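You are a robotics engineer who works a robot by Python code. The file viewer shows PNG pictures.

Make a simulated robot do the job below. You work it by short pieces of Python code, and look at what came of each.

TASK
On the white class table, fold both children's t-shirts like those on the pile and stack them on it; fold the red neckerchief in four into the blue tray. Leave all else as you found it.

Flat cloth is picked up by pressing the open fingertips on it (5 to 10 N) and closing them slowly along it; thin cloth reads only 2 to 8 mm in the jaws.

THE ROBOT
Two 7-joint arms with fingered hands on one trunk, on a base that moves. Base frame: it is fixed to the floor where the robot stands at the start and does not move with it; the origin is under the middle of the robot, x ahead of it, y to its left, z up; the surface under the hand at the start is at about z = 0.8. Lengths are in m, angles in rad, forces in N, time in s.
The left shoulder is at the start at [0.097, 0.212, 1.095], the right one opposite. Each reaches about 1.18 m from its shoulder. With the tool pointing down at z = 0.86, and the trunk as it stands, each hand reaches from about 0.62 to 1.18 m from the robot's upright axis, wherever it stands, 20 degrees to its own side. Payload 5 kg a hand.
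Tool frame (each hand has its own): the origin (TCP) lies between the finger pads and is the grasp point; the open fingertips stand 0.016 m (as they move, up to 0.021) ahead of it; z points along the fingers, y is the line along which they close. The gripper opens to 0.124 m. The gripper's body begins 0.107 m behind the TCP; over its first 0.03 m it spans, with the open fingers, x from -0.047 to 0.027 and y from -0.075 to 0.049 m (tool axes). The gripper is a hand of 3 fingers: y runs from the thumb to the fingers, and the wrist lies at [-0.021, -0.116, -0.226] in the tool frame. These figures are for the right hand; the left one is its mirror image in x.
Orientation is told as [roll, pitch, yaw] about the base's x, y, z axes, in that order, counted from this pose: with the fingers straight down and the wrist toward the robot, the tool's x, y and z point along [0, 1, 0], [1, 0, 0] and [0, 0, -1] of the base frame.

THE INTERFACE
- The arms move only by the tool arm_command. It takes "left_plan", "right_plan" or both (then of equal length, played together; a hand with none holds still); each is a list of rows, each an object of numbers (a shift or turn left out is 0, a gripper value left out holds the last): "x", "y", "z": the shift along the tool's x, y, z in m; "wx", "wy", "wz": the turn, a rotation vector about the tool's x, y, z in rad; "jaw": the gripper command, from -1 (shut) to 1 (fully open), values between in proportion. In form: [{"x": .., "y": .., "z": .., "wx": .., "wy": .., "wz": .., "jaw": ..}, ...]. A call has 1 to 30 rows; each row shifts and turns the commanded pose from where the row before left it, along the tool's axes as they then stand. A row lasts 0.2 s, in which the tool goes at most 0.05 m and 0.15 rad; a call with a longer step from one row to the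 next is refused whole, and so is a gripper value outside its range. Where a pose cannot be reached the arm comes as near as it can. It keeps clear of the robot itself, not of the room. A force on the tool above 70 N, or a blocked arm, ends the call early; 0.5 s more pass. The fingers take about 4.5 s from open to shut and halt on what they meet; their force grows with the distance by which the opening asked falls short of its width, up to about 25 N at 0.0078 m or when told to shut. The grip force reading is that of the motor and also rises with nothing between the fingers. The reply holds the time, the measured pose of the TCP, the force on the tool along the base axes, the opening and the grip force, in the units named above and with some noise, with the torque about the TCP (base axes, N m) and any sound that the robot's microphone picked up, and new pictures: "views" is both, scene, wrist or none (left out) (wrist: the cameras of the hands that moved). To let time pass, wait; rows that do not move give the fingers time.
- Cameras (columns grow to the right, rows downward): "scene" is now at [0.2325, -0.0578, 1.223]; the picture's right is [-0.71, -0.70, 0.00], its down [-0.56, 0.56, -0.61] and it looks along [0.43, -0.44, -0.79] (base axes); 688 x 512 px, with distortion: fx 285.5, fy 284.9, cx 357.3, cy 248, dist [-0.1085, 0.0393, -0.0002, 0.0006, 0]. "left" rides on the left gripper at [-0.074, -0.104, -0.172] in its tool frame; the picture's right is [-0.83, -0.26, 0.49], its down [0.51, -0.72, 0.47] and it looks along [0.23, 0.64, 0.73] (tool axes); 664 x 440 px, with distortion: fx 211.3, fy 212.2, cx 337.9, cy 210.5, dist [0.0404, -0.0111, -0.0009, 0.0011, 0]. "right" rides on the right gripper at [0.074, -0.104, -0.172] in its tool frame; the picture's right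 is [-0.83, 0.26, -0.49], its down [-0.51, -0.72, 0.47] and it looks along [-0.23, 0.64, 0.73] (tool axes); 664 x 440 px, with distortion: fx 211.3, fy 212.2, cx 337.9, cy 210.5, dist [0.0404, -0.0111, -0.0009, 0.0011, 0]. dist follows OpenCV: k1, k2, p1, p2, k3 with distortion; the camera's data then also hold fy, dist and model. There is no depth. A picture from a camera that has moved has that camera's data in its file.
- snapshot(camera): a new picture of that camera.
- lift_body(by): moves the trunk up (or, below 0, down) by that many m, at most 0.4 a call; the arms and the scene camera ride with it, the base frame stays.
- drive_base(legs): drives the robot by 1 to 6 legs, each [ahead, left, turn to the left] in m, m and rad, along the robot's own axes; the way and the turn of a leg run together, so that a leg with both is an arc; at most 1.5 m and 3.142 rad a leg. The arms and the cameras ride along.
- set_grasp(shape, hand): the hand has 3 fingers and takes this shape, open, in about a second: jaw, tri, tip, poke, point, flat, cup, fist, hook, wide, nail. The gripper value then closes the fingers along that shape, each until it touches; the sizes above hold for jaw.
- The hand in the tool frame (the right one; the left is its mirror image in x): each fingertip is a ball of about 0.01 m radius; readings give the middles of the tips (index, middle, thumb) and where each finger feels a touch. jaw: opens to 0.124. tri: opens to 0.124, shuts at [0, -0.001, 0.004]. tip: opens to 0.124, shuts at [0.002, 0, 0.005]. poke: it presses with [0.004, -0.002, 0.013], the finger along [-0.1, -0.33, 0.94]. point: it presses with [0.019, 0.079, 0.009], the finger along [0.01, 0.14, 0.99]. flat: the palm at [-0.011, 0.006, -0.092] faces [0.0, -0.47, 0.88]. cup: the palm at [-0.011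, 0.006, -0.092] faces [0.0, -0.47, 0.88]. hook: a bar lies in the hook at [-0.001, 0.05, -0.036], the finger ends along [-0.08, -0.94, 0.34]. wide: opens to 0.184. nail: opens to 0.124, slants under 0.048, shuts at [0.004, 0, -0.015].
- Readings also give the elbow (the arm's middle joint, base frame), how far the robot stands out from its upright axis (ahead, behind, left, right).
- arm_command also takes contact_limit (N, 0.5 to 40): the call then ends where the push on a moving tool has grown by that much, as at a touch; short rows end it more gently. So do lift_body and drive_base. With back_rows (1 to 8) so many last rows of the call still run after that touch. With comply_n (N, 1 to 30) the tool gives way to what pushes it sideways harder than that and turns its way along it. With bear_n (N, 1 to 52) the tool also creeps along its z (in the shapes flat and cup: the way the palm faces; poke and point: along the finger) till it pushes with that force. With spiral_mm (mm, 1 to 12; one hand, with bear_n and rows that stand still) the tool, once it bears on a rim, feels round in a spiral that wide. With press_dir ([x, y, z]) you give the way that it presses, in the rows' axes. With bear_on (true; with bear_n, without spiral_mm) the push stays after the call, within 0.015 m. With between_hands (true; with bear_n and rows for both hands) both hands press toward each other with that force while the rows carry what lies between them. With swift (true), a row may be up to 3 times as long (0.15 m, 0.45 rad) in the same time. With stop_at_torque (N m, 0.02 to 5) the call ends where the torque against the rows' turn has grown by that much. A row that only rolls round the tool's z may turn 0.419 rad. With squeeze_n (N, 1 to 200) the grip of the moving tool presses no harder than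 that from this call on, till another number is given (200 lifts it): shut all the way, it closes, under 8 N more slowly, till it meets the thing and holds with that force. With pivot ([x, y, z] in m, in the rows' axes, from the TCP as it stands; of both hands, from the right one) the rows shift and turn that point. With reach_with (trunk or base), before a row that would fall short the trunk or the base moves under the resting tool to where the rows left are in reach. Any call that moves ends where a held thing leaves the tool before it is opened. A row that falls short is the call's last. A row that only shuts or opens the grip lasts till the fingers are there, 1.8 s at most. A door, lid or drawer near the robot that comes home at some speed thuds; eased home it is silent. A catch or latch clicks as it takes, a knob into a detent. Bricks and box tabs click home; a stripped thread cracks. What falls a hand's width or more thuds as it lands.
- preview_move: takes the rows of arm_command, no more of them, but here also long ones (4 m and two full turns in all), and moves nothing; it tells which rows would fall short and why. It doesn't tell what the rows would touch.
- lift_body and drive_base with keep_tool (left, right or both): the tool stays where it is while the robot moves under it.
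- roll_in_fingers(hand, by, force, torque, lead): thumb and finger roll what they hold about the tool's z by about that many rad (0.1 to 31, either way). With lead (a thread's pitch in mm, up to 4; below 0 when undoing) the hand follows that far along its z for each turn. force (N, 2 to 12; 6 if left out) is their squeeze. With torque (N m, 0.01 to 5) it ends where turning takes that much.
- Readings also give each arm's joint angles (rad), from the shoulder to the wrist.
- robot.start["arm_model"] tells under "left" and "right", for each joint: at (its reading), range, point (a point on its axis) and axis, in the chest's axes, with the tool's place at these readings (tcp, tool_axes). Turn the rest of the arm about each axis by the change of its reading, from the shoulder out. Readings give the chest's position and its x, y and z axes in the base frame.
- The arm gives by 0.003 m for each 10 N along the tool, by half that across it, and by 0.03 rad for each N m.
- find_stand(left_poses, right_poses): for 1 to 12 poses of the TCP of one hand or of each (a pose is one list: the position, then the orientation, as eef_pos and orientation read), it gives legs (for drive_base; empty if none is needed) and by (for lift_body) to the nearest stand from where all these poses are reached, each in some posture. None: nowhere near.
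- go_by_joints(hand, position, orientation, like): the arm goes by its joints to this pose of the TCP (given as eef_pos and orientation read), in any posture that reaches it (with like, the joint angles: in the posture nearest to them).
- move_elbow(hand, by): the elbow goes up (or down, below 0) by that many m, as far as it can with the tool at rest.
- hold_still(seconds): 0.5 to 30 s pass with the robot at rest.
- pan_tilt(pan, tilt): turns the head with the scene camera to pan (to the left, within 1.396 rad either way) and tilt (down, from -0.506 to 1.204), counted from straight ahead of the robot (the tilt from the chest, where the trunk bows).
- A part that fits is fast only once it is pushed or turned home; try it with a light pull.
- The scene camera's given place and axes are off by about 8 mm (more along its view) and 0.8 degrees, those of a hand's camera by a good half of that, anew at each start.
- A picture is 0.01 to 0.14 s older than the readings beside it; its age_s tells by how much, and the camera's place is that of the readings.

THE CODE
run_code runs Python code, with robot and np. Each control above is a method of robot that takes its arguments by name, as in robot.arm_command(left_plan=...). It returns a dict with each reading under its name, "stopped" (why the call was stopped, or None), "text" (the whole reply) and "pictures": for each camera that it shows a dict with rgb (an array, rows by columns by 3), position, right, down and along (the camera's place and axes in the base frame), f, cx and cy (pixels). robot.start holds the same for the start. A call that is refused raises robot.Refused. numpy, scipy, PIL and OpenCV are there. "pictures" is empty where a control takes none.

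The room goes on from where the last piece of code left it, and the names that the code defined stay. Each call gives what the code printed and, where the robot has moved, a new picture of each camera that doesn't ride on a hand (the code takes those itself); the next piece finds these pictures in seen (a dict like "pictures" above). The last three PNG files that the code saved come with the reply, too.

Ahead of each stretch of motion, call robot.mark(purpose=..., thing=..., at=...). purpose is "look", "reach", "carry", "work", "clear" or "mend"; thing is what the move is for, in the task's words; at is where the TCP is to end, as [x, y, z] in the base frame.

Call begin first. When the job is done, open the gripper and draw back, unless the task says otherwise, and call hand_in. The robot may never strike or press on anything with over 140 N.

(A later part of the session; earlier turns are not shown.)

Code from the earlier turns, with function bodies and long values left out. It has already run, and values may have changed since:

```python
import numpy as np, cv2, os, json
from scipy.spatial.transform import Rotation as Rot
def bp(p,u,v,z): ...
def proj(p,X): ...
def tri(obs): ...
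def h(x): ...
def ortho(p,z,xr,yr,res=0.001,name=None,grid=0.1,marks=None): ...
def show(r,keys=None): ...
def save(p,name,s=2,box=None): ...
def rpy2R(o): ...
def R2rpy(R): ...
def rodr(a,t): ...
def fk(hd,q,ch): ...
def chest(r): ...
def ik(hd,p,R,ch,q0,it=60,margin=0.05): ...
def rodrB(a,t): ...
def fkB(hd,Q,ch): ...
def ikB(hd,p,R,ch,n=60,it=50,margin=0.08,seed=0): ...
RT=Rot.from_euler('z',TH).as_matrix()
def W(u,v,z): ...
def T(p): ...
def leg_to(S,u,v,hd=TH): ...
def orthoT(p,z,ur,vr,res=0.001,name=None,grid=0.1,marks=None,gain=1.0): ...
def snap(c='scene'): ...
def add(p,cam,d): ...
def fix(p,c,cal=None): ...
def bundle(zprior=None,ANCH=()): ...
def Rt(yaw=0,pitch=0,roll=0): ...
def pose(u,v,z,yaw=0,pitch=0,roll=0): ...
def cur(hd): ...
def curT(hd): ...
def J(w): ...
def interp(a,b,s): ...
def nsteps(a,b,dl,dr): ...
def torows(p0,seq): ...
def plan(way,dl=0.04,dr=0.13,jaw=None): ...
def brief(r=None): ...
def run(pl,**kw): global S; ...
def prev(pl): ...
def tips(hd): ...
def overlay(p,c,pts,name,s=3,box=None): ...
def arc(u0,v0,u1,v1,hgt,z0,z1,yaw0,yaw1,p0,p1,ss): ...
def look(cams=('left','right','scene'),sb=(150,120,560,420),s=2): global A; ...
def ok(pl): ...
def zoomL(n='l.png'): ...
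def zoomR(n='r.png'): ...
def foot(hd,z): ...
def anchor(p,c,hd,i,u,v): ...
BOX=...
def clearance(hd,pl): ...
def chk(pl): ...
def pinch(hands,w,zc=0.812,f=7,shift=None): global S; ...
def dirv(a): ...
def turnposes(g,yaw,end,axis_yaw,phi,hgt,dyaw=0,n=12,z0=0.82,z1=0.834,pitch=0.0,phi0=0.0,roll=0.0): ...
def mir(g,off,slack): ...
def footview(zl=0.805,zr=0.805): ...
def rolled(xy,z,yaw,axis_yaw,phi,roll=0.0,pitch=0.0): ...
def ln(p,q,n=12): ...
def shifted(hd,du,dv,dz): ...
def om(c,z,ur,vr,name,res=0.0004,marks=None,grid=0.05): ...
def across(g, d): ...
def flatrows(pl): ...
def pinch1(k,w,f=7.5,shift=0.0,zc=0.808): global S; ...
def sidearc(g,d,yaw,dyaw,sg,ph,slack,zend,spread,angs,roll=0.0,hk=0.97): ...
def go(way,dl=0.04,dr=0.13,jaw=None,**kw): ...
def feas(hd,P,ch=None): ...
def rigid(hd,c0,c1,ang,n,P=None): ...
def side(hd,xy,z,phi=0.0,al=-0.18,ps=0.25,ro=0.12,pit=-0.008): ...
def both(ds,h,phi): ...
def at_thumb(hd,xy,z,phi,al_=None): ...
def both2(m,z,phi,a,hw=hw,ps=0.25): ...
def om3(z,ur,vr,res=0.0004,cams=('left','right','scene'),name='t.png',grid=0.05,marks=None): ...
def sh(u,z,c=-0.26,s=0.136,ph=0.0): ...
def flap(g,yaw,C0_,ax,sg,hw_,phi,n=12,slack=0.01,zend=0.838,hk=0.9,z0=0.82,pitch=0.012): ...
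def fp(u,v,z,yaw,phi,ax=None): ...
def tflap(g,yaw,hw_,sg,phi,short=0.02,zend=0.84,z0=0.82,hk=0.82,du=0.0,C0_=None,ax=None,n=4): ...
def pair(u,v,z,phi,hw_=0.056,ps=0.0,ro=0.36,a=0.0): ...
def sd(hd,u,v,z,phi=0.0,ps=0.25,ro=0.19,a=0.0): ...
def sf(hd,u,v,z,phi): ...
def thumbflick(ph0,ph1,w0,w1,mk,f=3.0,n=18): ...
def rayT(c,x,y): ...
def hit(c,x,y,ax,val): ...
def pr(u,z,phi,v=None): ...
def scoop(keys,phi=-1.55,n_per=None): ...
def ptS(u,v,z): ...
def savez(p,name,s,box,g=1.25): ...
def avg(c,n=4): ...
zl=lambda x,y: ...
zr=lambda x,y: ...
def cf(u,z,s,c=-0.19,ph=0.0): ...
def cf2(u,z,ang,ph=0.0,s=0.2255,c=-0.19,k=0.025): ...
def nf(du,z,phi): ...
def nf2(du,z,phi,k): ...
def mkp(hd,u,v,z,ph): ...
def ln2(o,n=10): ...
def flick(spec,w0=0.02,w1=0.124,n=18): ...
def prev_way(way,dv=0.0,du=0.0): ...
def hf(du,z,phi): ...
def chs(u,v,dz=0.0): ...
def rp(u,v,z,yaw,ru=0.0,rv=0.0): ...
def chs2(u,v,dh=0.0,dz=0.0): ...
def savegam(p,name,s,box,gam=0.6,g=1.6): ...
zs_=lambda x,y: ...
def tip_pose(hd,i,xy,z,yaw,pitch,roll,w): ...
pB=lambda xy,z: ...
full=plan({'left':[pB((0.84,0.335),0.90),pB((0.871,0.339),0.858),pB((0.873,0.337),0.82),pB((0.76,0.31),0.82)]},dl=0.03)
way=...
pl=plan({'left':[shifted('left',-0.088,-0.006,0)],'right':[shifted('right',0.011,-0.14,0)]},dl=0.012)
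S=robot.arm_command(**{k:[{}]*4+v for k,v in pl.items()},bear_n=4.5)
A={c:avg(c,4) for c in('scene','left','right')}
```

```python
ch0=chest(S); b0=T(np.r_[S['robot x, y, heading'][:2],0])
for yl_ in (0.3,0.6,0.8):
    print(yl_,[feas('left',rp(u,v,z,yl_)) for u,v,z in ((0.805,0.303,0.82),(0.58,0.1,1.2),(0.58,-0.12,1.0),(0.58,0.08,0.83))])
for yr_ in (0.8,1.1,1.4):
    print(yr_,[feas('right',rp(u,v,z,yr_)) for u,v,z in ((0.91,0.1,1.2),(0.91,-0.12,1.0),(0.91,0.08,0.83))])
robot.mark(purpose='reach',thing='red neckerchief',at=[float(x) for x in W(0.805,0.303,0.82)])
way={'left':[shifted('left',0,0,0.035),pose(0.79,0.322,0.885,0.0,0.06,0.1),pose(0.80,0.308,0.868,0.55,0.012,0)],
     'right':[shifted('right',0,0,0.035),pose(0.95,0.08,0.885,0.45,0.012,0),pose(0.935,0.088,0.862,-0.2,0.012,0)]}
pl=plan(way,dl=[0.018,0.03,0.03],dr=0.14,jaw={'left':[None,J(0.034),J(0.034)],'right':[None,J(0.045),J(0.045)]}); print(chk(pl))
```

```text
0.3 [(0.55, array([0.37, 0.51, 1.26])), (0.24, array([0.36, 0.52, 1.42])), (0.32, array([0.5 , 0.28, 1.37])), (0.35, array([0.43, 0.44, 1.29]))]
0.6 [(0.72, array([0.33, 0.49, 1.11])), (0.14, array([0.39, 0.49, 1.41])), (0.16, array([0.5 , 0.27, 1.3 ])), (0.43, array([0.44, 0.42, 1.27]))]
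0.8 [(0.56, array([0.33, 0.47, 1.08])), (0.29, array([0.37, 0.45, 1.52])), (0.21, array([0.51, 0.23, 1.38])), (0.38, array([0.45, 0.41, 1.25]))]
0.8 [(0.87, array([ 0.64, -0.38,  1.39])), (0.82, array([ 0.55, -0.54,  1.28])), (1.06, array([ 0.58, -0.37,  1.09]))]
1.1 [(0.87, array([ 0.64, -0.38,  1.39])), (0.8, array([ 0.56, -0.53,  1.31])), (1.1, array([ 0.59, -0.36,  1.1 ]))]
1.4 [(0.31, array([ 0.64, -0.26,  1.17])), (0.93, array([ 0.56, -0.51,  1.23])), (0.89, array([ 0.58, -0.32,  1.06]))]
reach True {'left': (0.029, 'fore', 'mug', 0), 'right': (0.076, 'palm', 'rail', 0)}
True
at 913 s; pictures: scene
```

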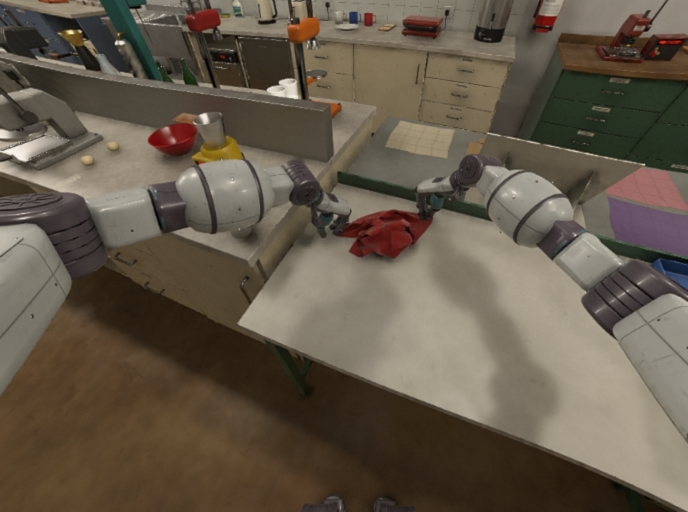

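```python
run(pl)
A={c:avg(c,6) for c in('scene','left','right')}
save(A['left'],'l.png'); save(A['right'],'r.png'); om3(0.806,(0.70,1.02),(0.02,0.38),0.00055,marks=[t[:2] for t in tips('right')]+[t[:2] for t in tips('left')])
```

```text
t 917.7 stopped None
  left [0.7999 0.3086 0.8649 0.546  0.019  0.007 ] F [0.6, 0.1, -0.1] w 0.0338 g 0.0 elb [0.33 0.51 1.15]
  right [ 0.9353  0.0874  0.8603 -0.2     0.012  -0.007 ] F [0.4, 0.5, 0.4] w 0.0448 g 0.0 elb [ 0.58 -0.28  1.05]
at 918 s; pictures: scene, l.png, r.png, t.png
```

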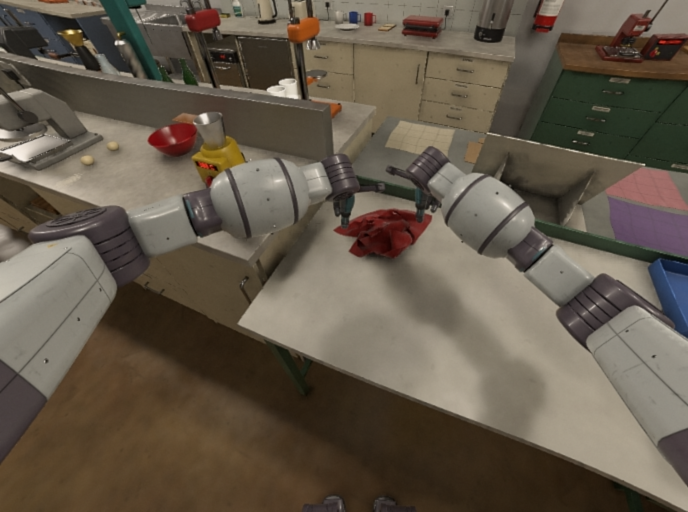

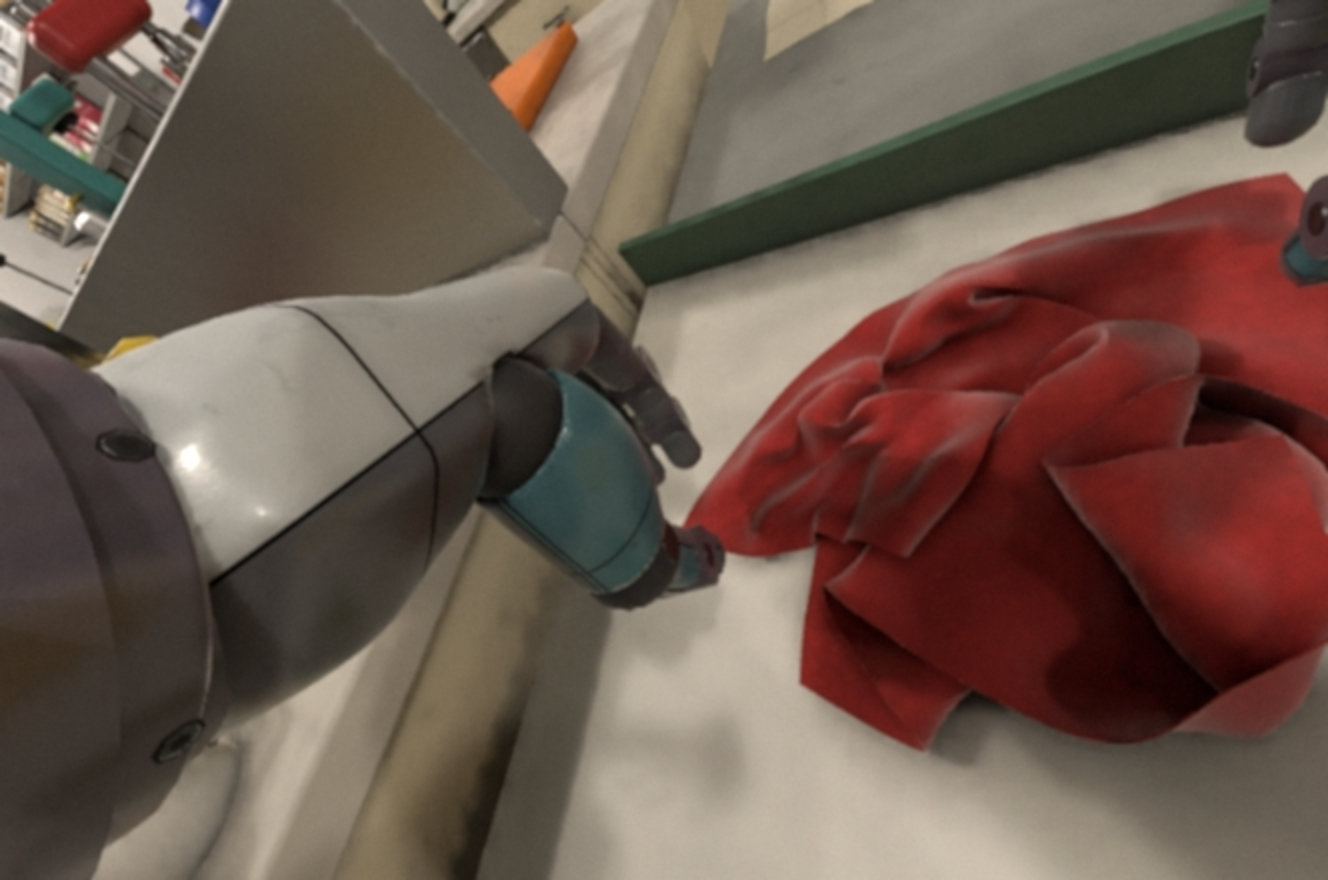

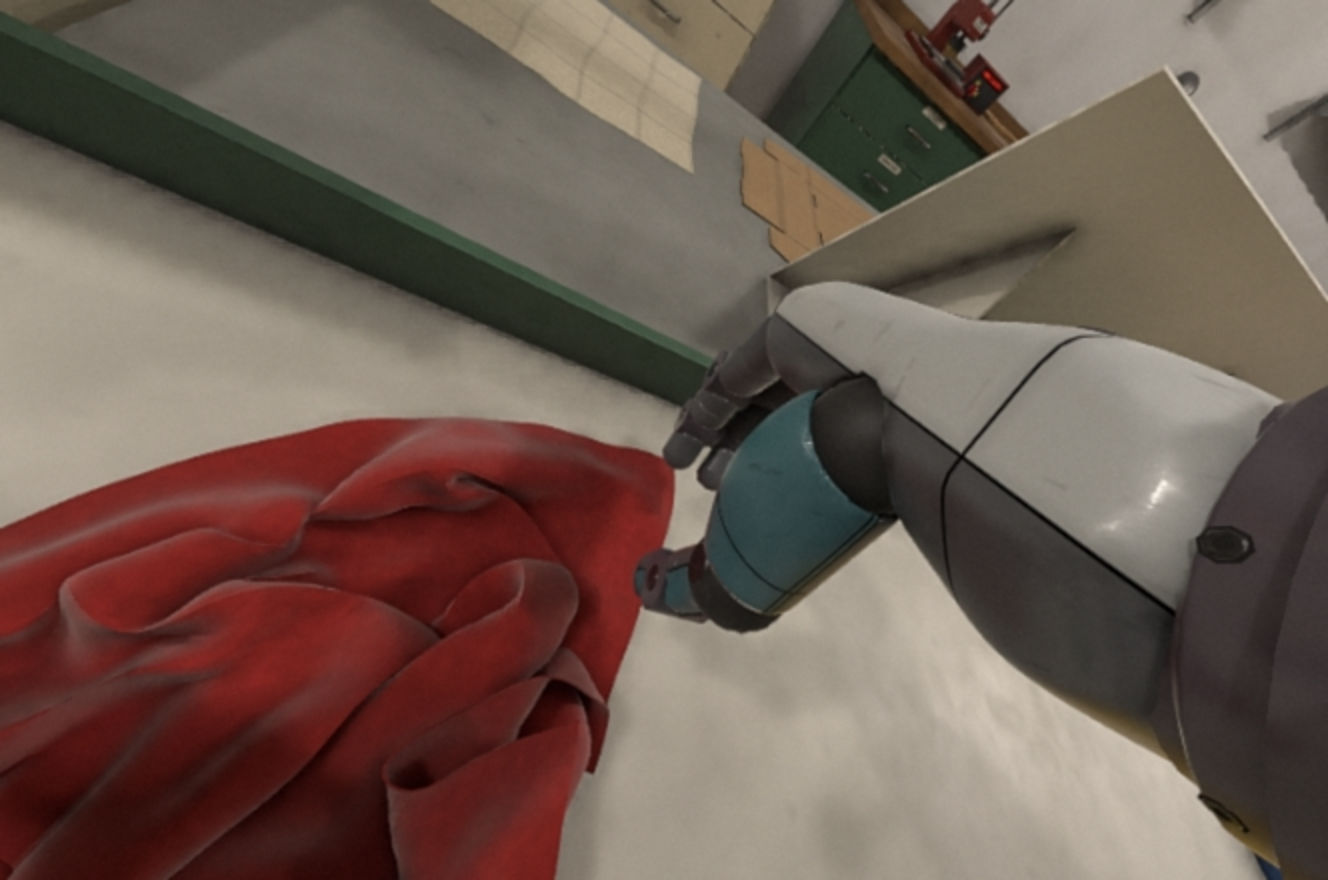

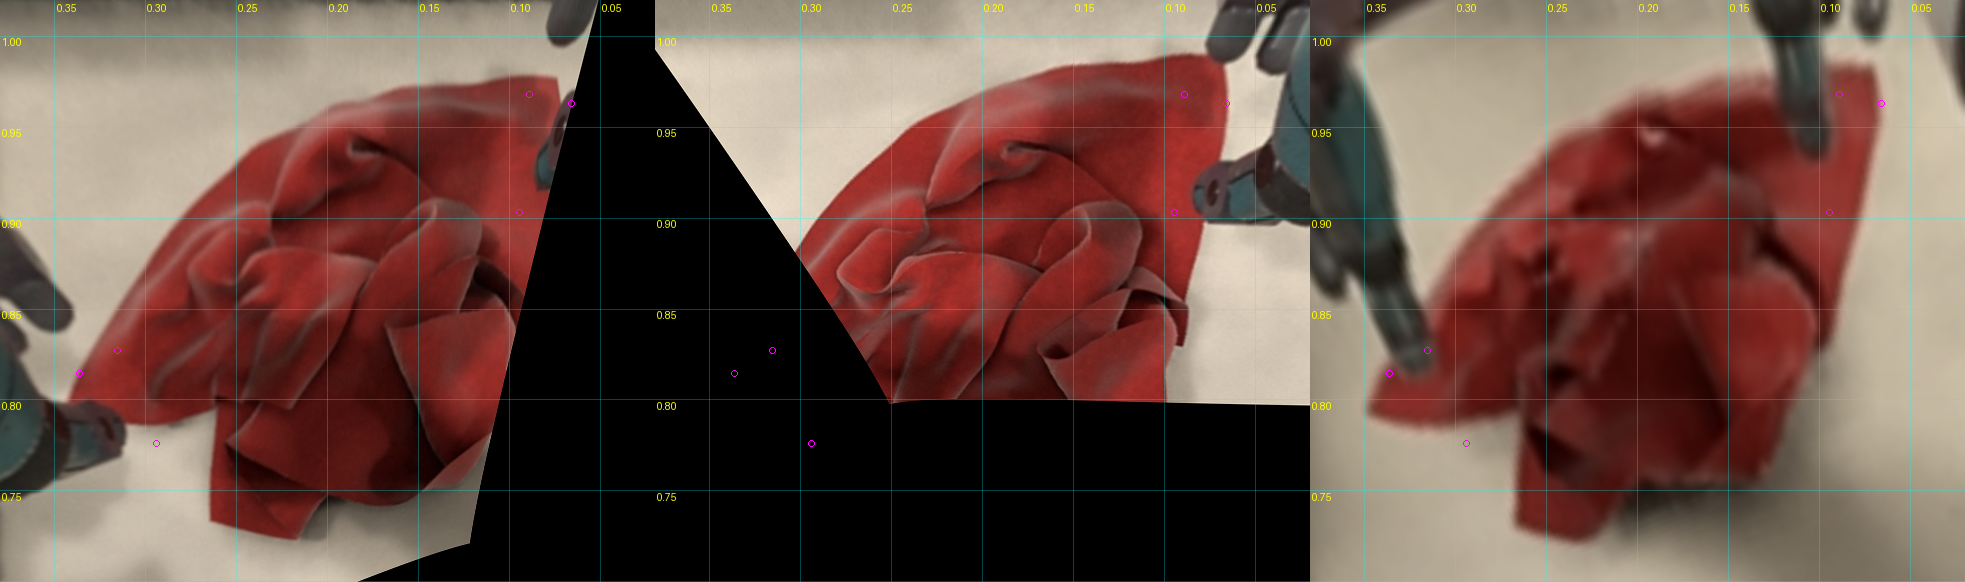

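```python
for y_,ro_ in ((-0.6,0.0),(-0.6,0.08),(-0.4,0.05),(-0.25,0.05)):
    th=np.array([0.803,0.328]); g=th+0.0325*dirv(y_)
    pl=plan({'left':[pose(*g,0.86,y_,0.012,ro_),pose(*g,0.817,y_,0.012,ro_)]},dl=0.02,dr=0.14); print(y_,ro_,g.round(3),clearance('left',pl))
savegam(A['left'],'l.png',9,(325,180,470,310),0.85,1.7); savegam(A['scene'],'a.png',14,(325,195,405,265),0.85,1.7)
```

```text
-0.6 0.0 [0.83 0.31] (0.0, 'fore', 'mug', 11)
-0.6 0.08 [0.83 0.31] (0.008, 'fore', 'mug', 11)
-0.4 0.05 [0.833 0.315] (0.009, 'fore', 'mug', 9)
-0.25 0.05 [0.834 0.32 ] (0.011, 'fore', 'mug', 8)
at 918 s; pictures: l.png, a.png
```

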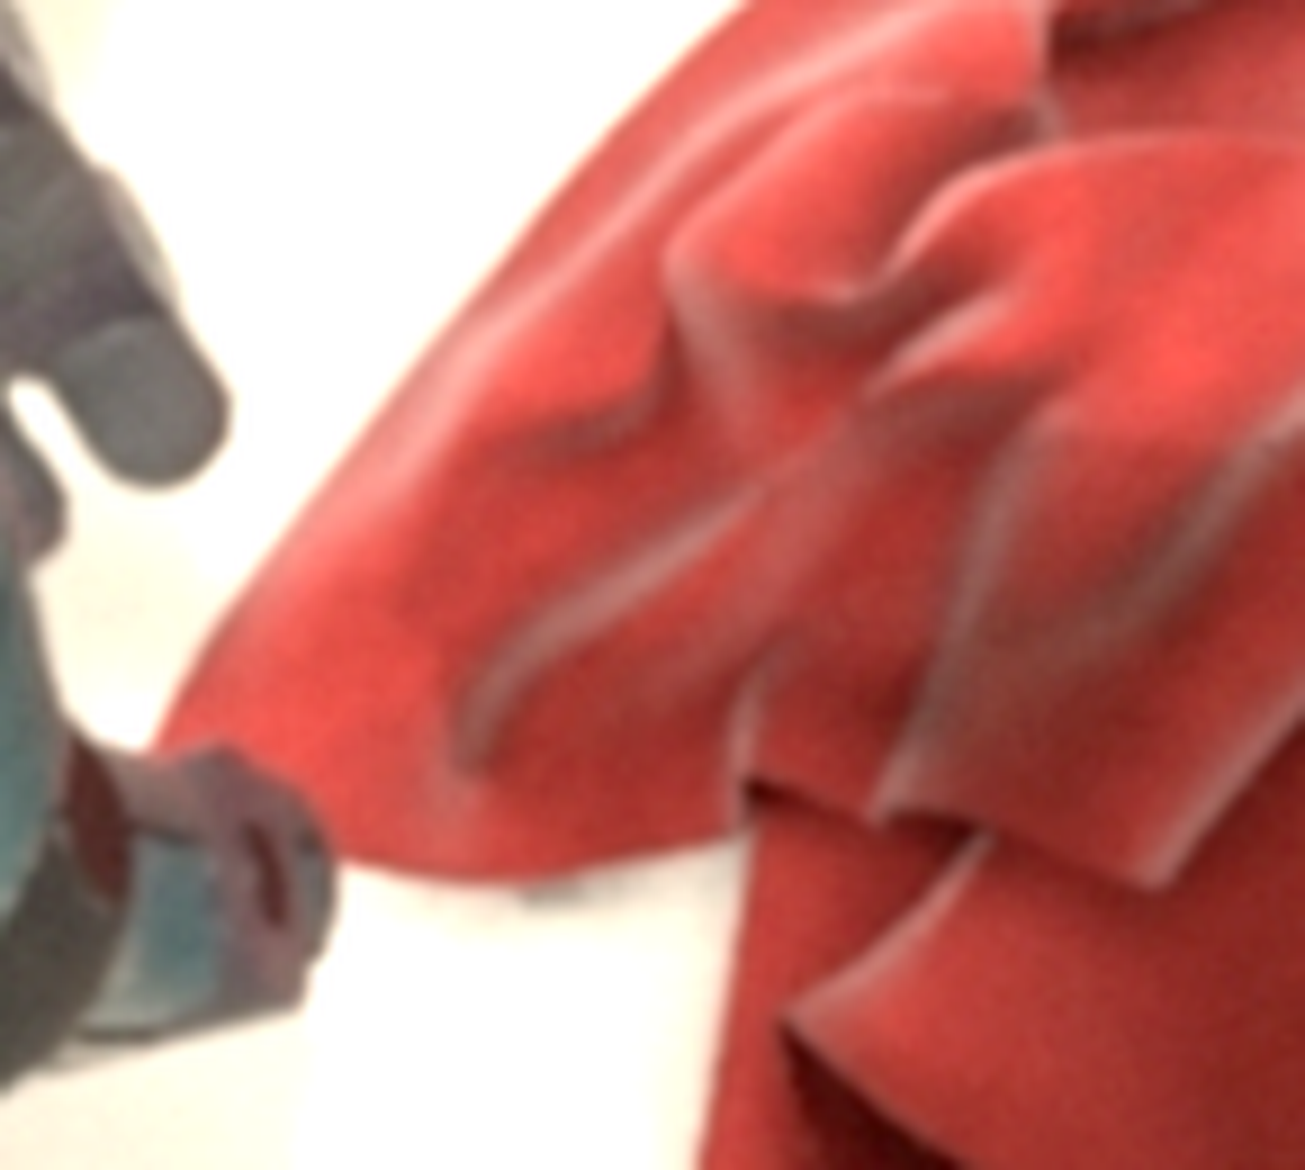

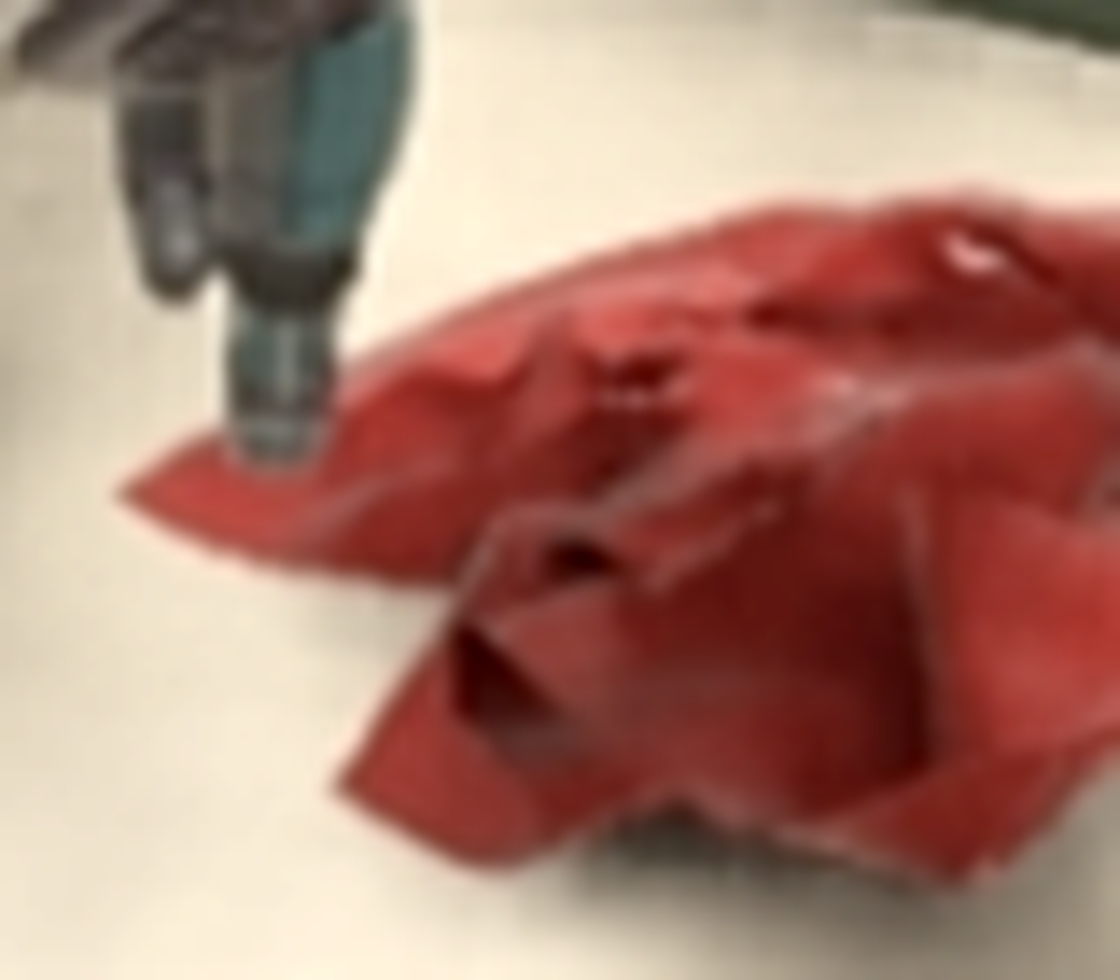

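```python
yl=0.4; yr=-0.22
go({'left':[pose(0.818,0.303,0.85,yl,0.012,0.03),pose(0.819,0.303,0.83,yl,0.012,0.03)],'right':[pose(0.938,0.095,0.85,yr,0.012,0),pose(0.938,0.096,0.83,yr,0.012,0)]},dl=0.012,jaw={'left':J(0.042),'right':J(0.045)})
pinch(['left','right'],0.045,zc=0.81,f=8.5,shift={'right':-0.01})
gl=curT('left')[:2]; gr=curT('right')[:2]
robot.mark(purpose='work',thing='red neckerchief',at=[float(x) for x in W(0.6,0.1,1.2)])
go({'left':[pose(gl[0],gl[1]-0.002,0.838,yl,0.012,0.03),pose(gl[0]-0.005,gl[1]-0.015,0.875,yl,0.012,0.03)],'right':[pose(gr[0],gr[1],0.84,yr,0.012,0),pose(gr[0],gr[1]-0.01,0.877,yr+0.2,0.012,0)]},dl=0.011)
A={c:avg(c,3) for c in('scene','left','right')}
save(A['left'],'l.png'); save(A['right'],'r.png'); savez(A['scene'],'a.png',9,(315,165,455,275),1.7)
```

```text
reach True {'left': (0.053, 'fore', 'mug', 4), 'right': (0.095, 'palm', 'rail', 4)}
t 919.2 stopped None
  left [0.8192 0.3031 0.8307 0.401  0.011  0.028 ] F [1.0, 0.1, 0.1] w 0.041 g 0.1 elb [0.34 0.5  1.14]
  right [ 0.9385  0.0967  0.8305 -0.217   0.012   0.005 ] F [0.4, 0.5, 0.9] w 0.0448 g 0.0 elb [ 0.57 -0.27  1.04]
t 920.8 stopped stopped in row 5 (right hand): the force on the tool changed by as much as was asked; the commanded pose now lies on the row's line, as far along as the tool got
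  left [0.8183 0.3036 0.8179 0.401  0.011  0.028 ] F [0.7, 0.1, -0.2] w 0.041 g 0.1 elb [0.34 0.5  1.13]
  right [ 0.9384  0.0964  0.82   -0.217   0.01    0.004 ] F [0.9, 0.4, 1.4] w 0.0448 g 0.0 elb [ 0.57 -0.27  1.03]
t 924.5 stopped None
  left [0.8194 0.3023 0.8141 0.403  0.003  0.023 ] F [1.8, -0.4, 8.4] w 0.0 g 25.1 elb [0.34 0.49 1.13]
  right [ 0.9278  0.0991  0.8202 -0.217   0.009   0.003 ] F [0.2, 1.4, 8.7] w 0.0 g 24.6 elb [ 0.57 -0.27  1.03]
reach True {'left': (0.051, 'fore', 'mug', 0), 'right': (0.102, 'palm', 'rail', 0)}
t 926.8 stopped None
  left [0.8145 0.2881 0.87   0.401  0.017  0.038 ] F [0.6, 0.0, -0.2] w 0.0 g 3.1 elb [0.34 0.5  1.15]
  right [ 0.9288  0.0892  0.8727 -0.02    0.018  -0.002 ] F [0.5, 0.2, 0.5] w 0.0 g 25.1 elb [ 0.58 -0.3   1.05]
at 927 s; pictures: scene, l.png, r.png, a.png
```

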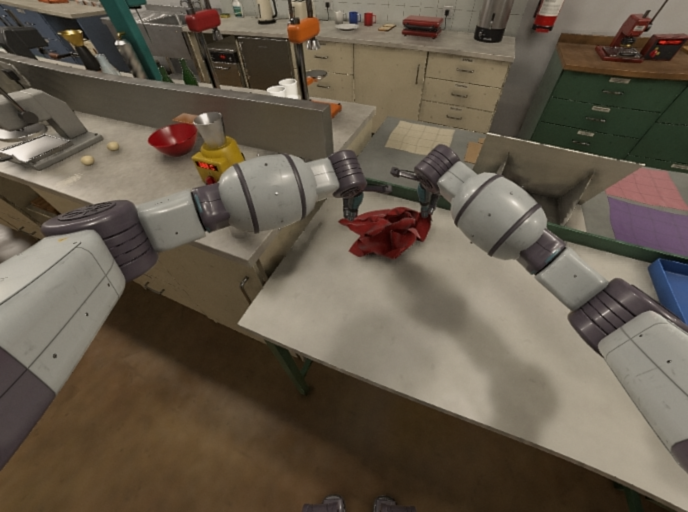

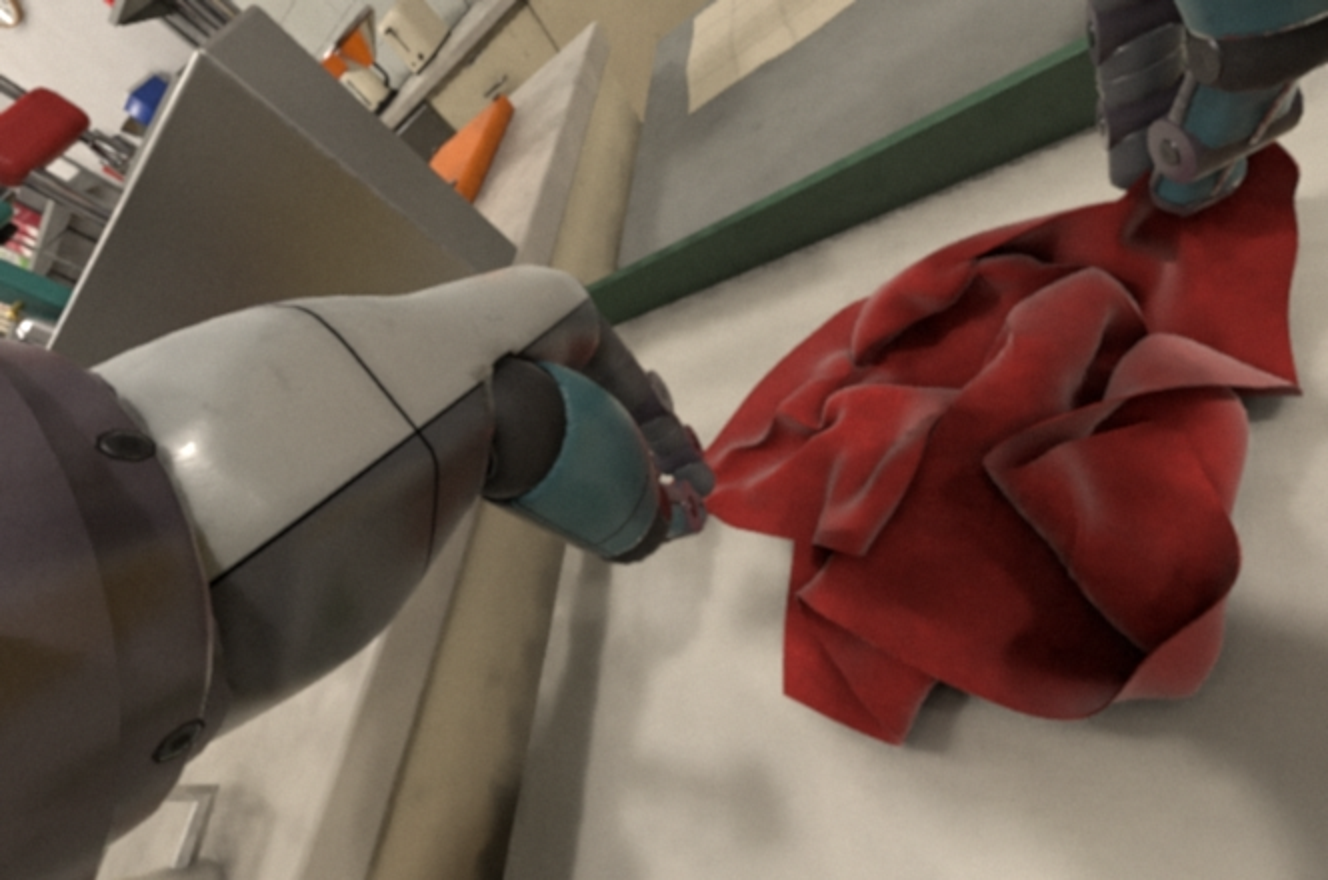

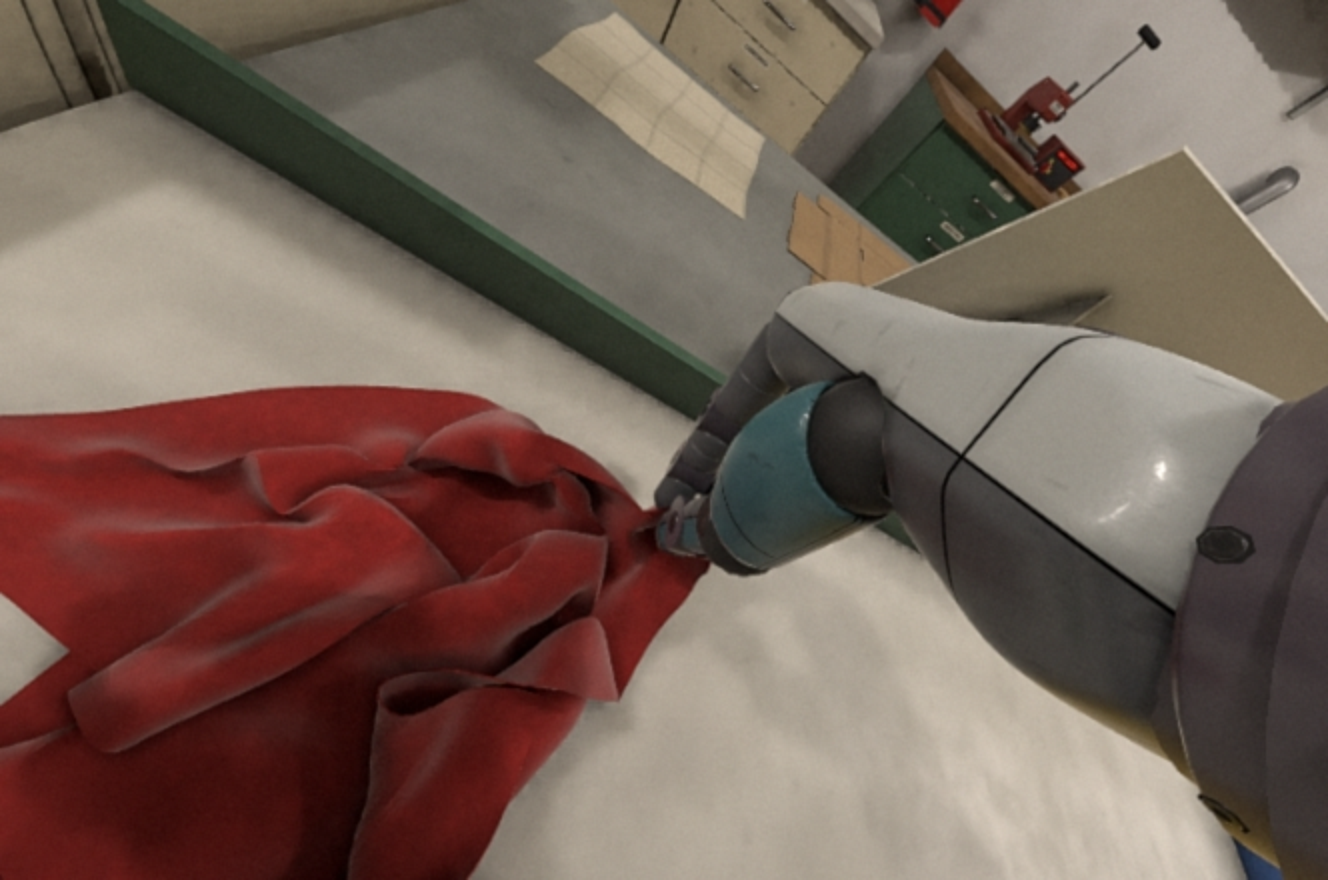

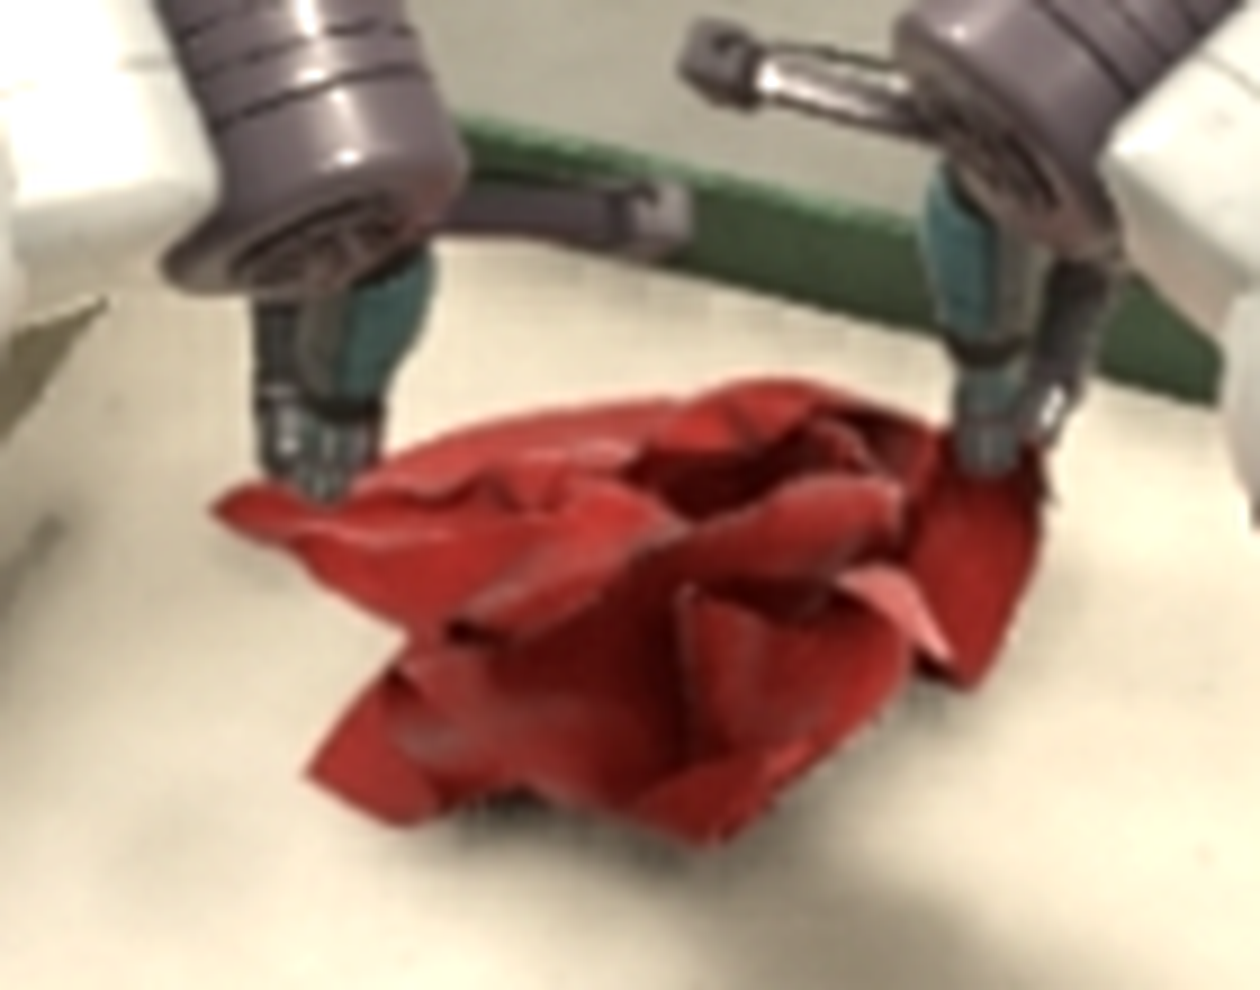

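```python
show(S,['touch','finger','gripper'])
A={c:avg(c,8) for c in('scene','left','right')}
savegam(A['left'],'l.png',10,(300,200,420,300),0.85,1.7); savegam(A['scene'],'a.png',18,(328,195,388,250),0.85,1.7); savegam(A['right'],'r.png',10,(270,220,380,320),0.85,1.9)
Lc,Rc,Sc=[fix(A[c],c) for c in ('left','right','scene')]
print(proj(Sc,cur('left')[0]),[hit(Sc,315+215/9,165+515/9,2,z) for z in (0.805,0.83,0.86)])
```

```text
left_gripper_width 0.0
left_gripper_force 3.1
left_fingertips [[-0.0088, 0.0069, 0.0053], [0.0151, 0.0046, 0.0039], [0.0015, -0.0063, 0.002]]
right_gripper_width 0.0
right_gripper_force 25.1
right_fingertips [[0.0042, 0.0057, 0.004], [-0.0181, 0.005, 0.0057], [-0.004, -0.0095, 0.0041]]
[[352.51133265 215.96720688]] [array([0.833, 0.346, 0.805]), array([0.811, 0.334, 0.83 ]), array([0.783, 0.32 , 0.86 ])]
at 927 s; pictures: l.png, a.png, r.png
```

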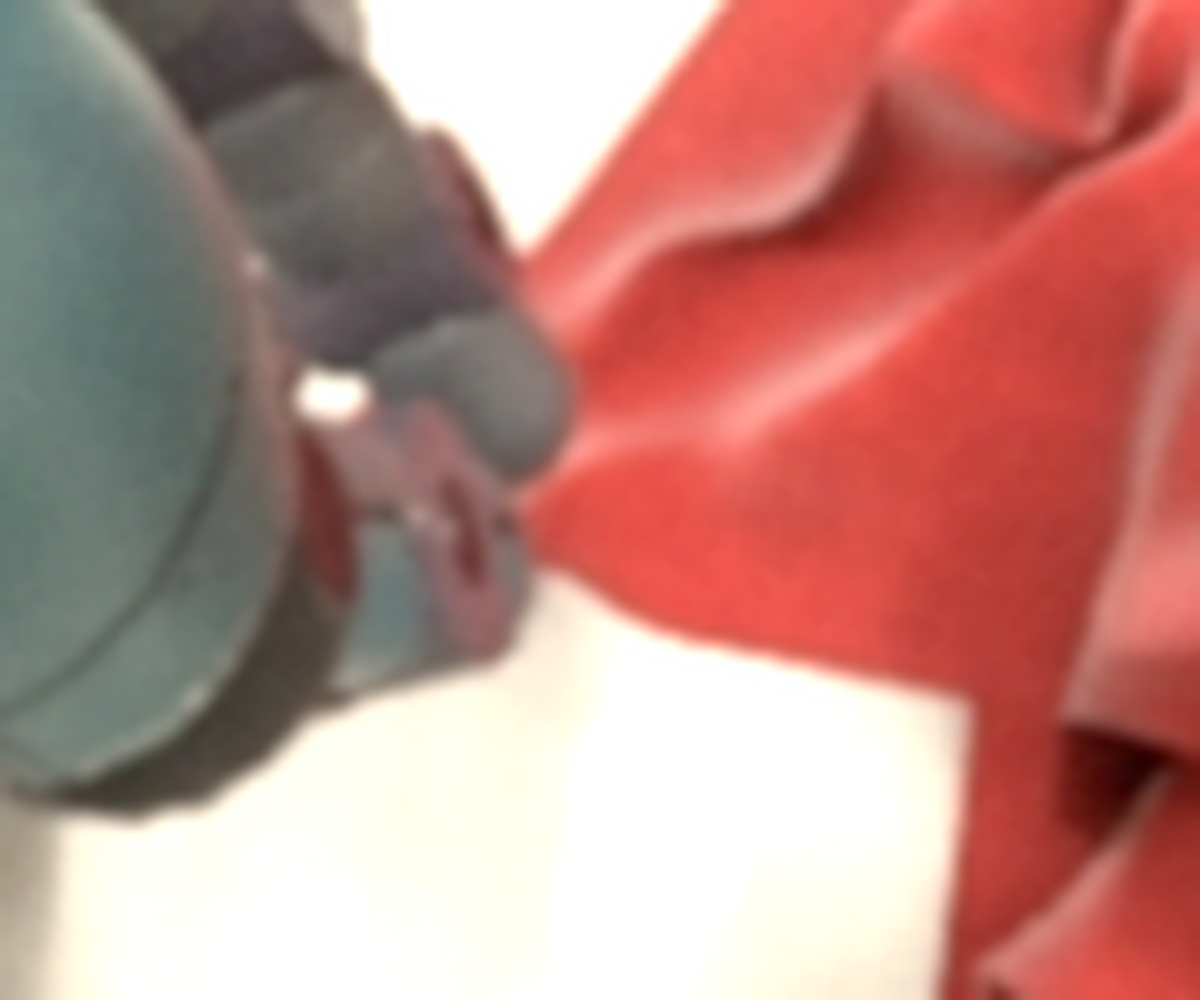

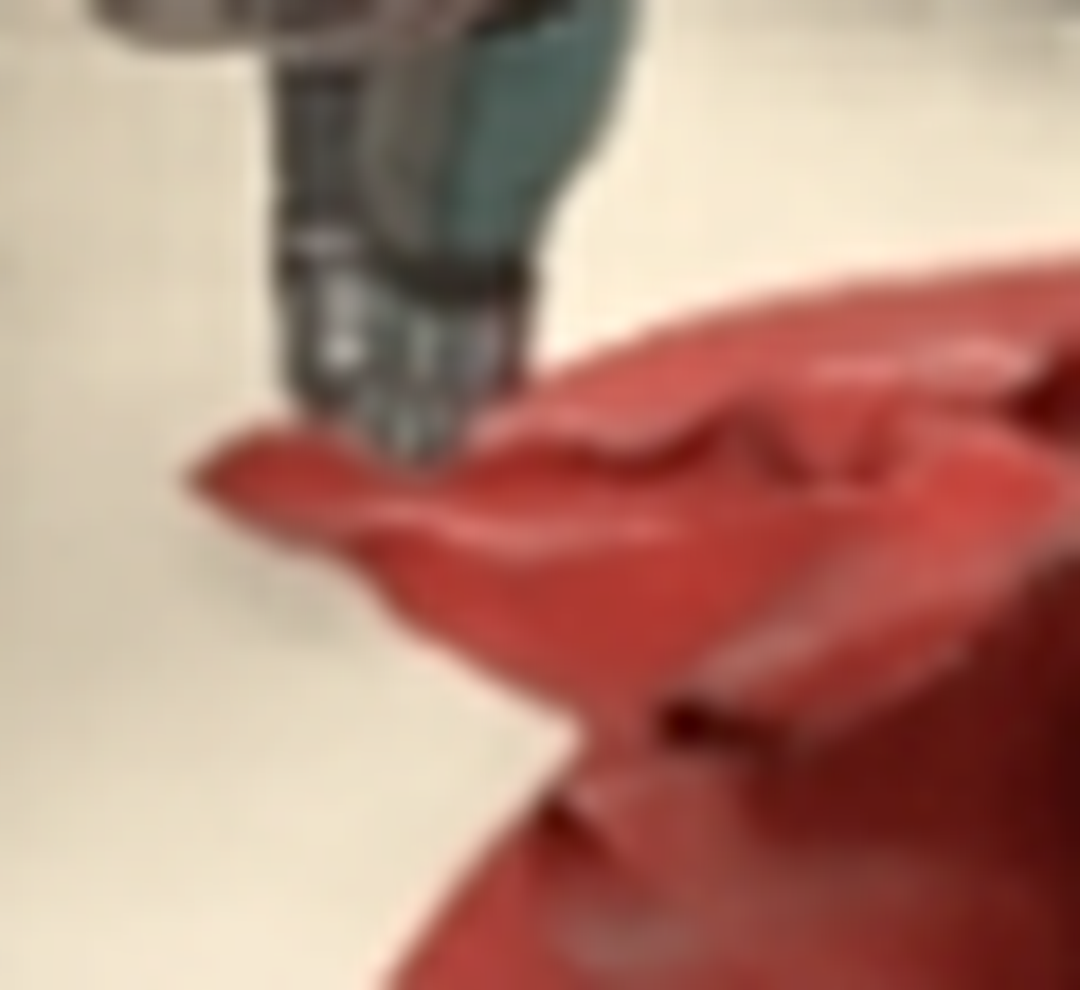

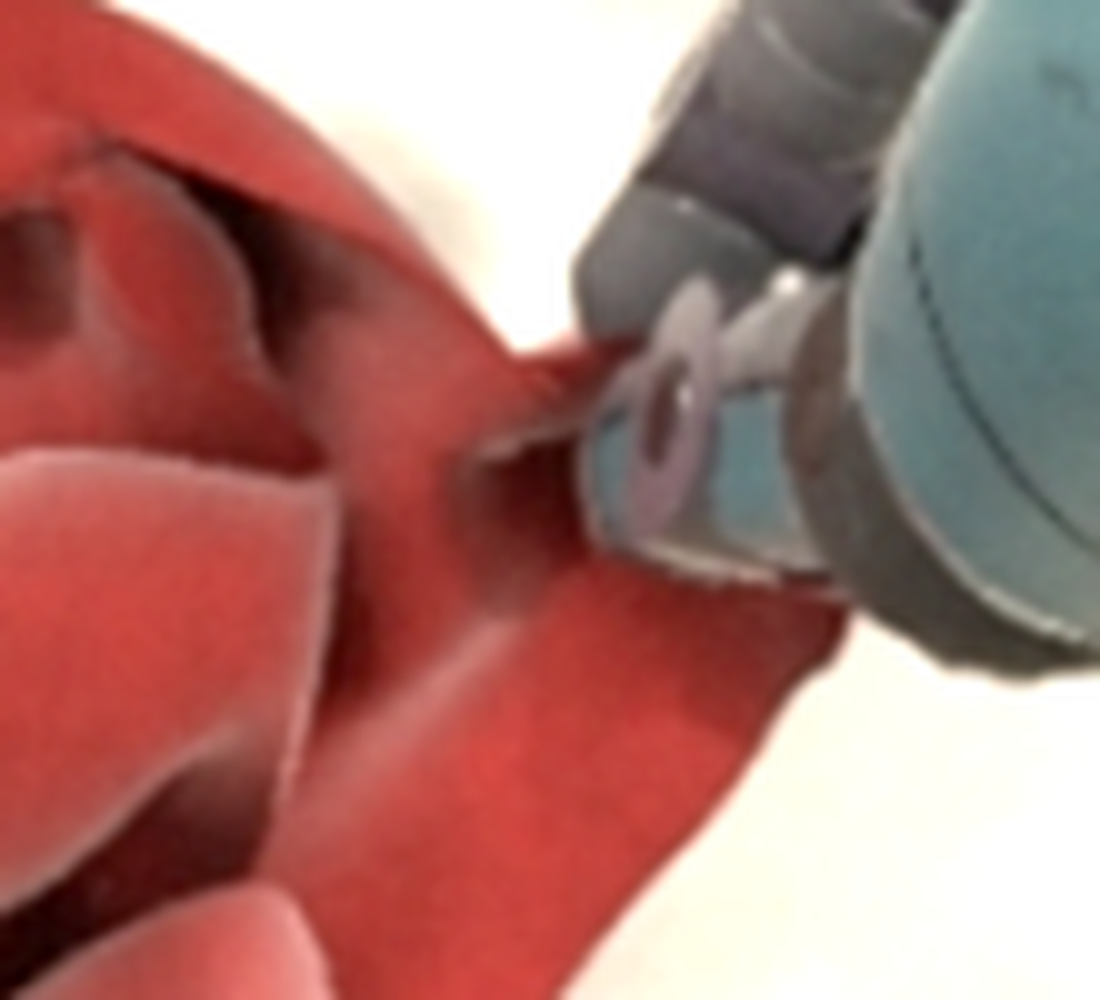

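```python
AN=-0.37; nN=dirv(AN); tN=dirv(AN+np.pi/2); M0=np.array([0.78,0.08]); YL,YR=0.3,1.0
def hp(s,z,hw=0.15,dz=-0.02,ph=0.0,yl_=None,yr_=None):
    """hand pair at offset s along t from M0; ph leans both hands toward -t (>0) about the held edge"""
    m=M0+tN*s; r=Rot.from_rotvec(RT@np.array([*nN,0])*ph).as_matrix()
    return ((W(*(m-nN*hw),z),r@Rt(YL if yl_ is None else yl_,0.012,0)),(W(*(m+nN*hw),z+dz),r@Rt(YR if yr_ is None else yr_,0.012,0)))
for s,z in ((0.03,1.22),(-0.1,1.12),(-0.3,0.98),(-0.2,1.02),(-0.03,0.83)):
    P=hp(s,z); print(s,z,feas('left',P[0]),feas('right',P[1]))
P=hp(0.02,1.21,0.135)
way={'left':[pose(0.775,0.255,0.96,0.38,0.012,0.02),pose(0.70,0.19,1.09,0.33,0.012,0),P[0]],'right':[pose(0.93,0.075,0.955,0.3,0.012,0),pose(0.925,0.06,1.075,0.7,0.012,0),P[1]]}
pl=plan(way,dl=0.022,dr=0.1); print(len(pl['left_plan']),chk(pl))
```

```text
0.03 1.22 (0.33, array([0.35, 0.54, 1.36])) (0.85, array([ 0.62, -0.41,  1.4 ]))
-0.1 1.12 (0.31, array([0.41, 0.46, 1.39])) (0.78, array([ 0.56, -0.52,  1.31]))
-0.3 0.98 (0.19, array([0.5 , 0.27, 1.26])) (0.66, array([ 0.42, -0.63,  1.21]))
-0.2 1.02 (0.33, array([0.48, 0.36, 1.36])) (0.69, array([ 0.47, -0.54,  1.11]))
-0.03 0.83 (0.41, array([0.23, 0.42, 0.96])) (1.08, array([ 0.55, -0.42,  1.08]))
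reach True {'left': (0.087, 'fore', 'mug', 0), 'right': (0.145, 'palm', 'rail', 0)}
20 True
at 927 s; pictures: scene
```

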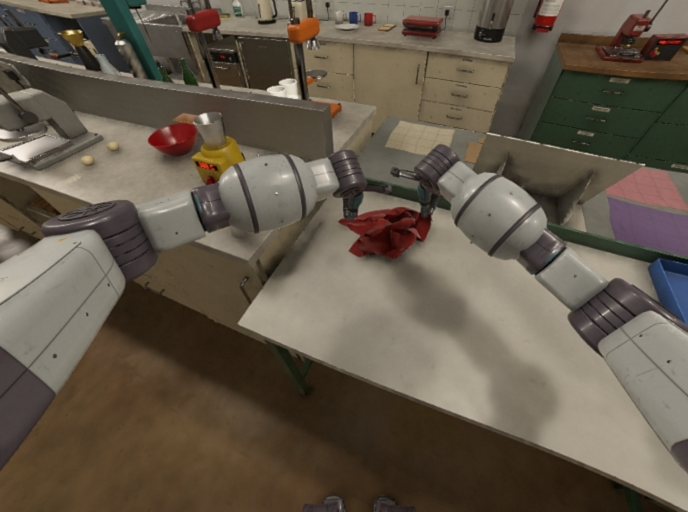

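```python
robot.mark(purpose='work',thing='red neckerchief',at=[float(x) for x in P[0][0]])
run(pl)
A={c:avg(c,3) for c in('scene','left','right')}
save(A['left'],'l.png'); save(A['right'],'r.png'); savez(A['scene'],'a.png',4,(250,40,560,330),1.6)
```

```text
t 931.4 stopped None
  left [0.6609 0.1489 1.2097 0.3    0.014  0.    ] F [0.8, 0.1, -0.4] w 0.0 g 3.0 elb [0.37 0.52 1.3 ]
  right [ 0.9128  0.0489  1.189   0.998   0.009  -0.    ] F [0.4, 0.6, -0.1] w 0.0 g 25.1 elb [ 0.63 -0.36  1.2 ]
at 933 s; pictures: scene, l.png, r.png, a.png
```

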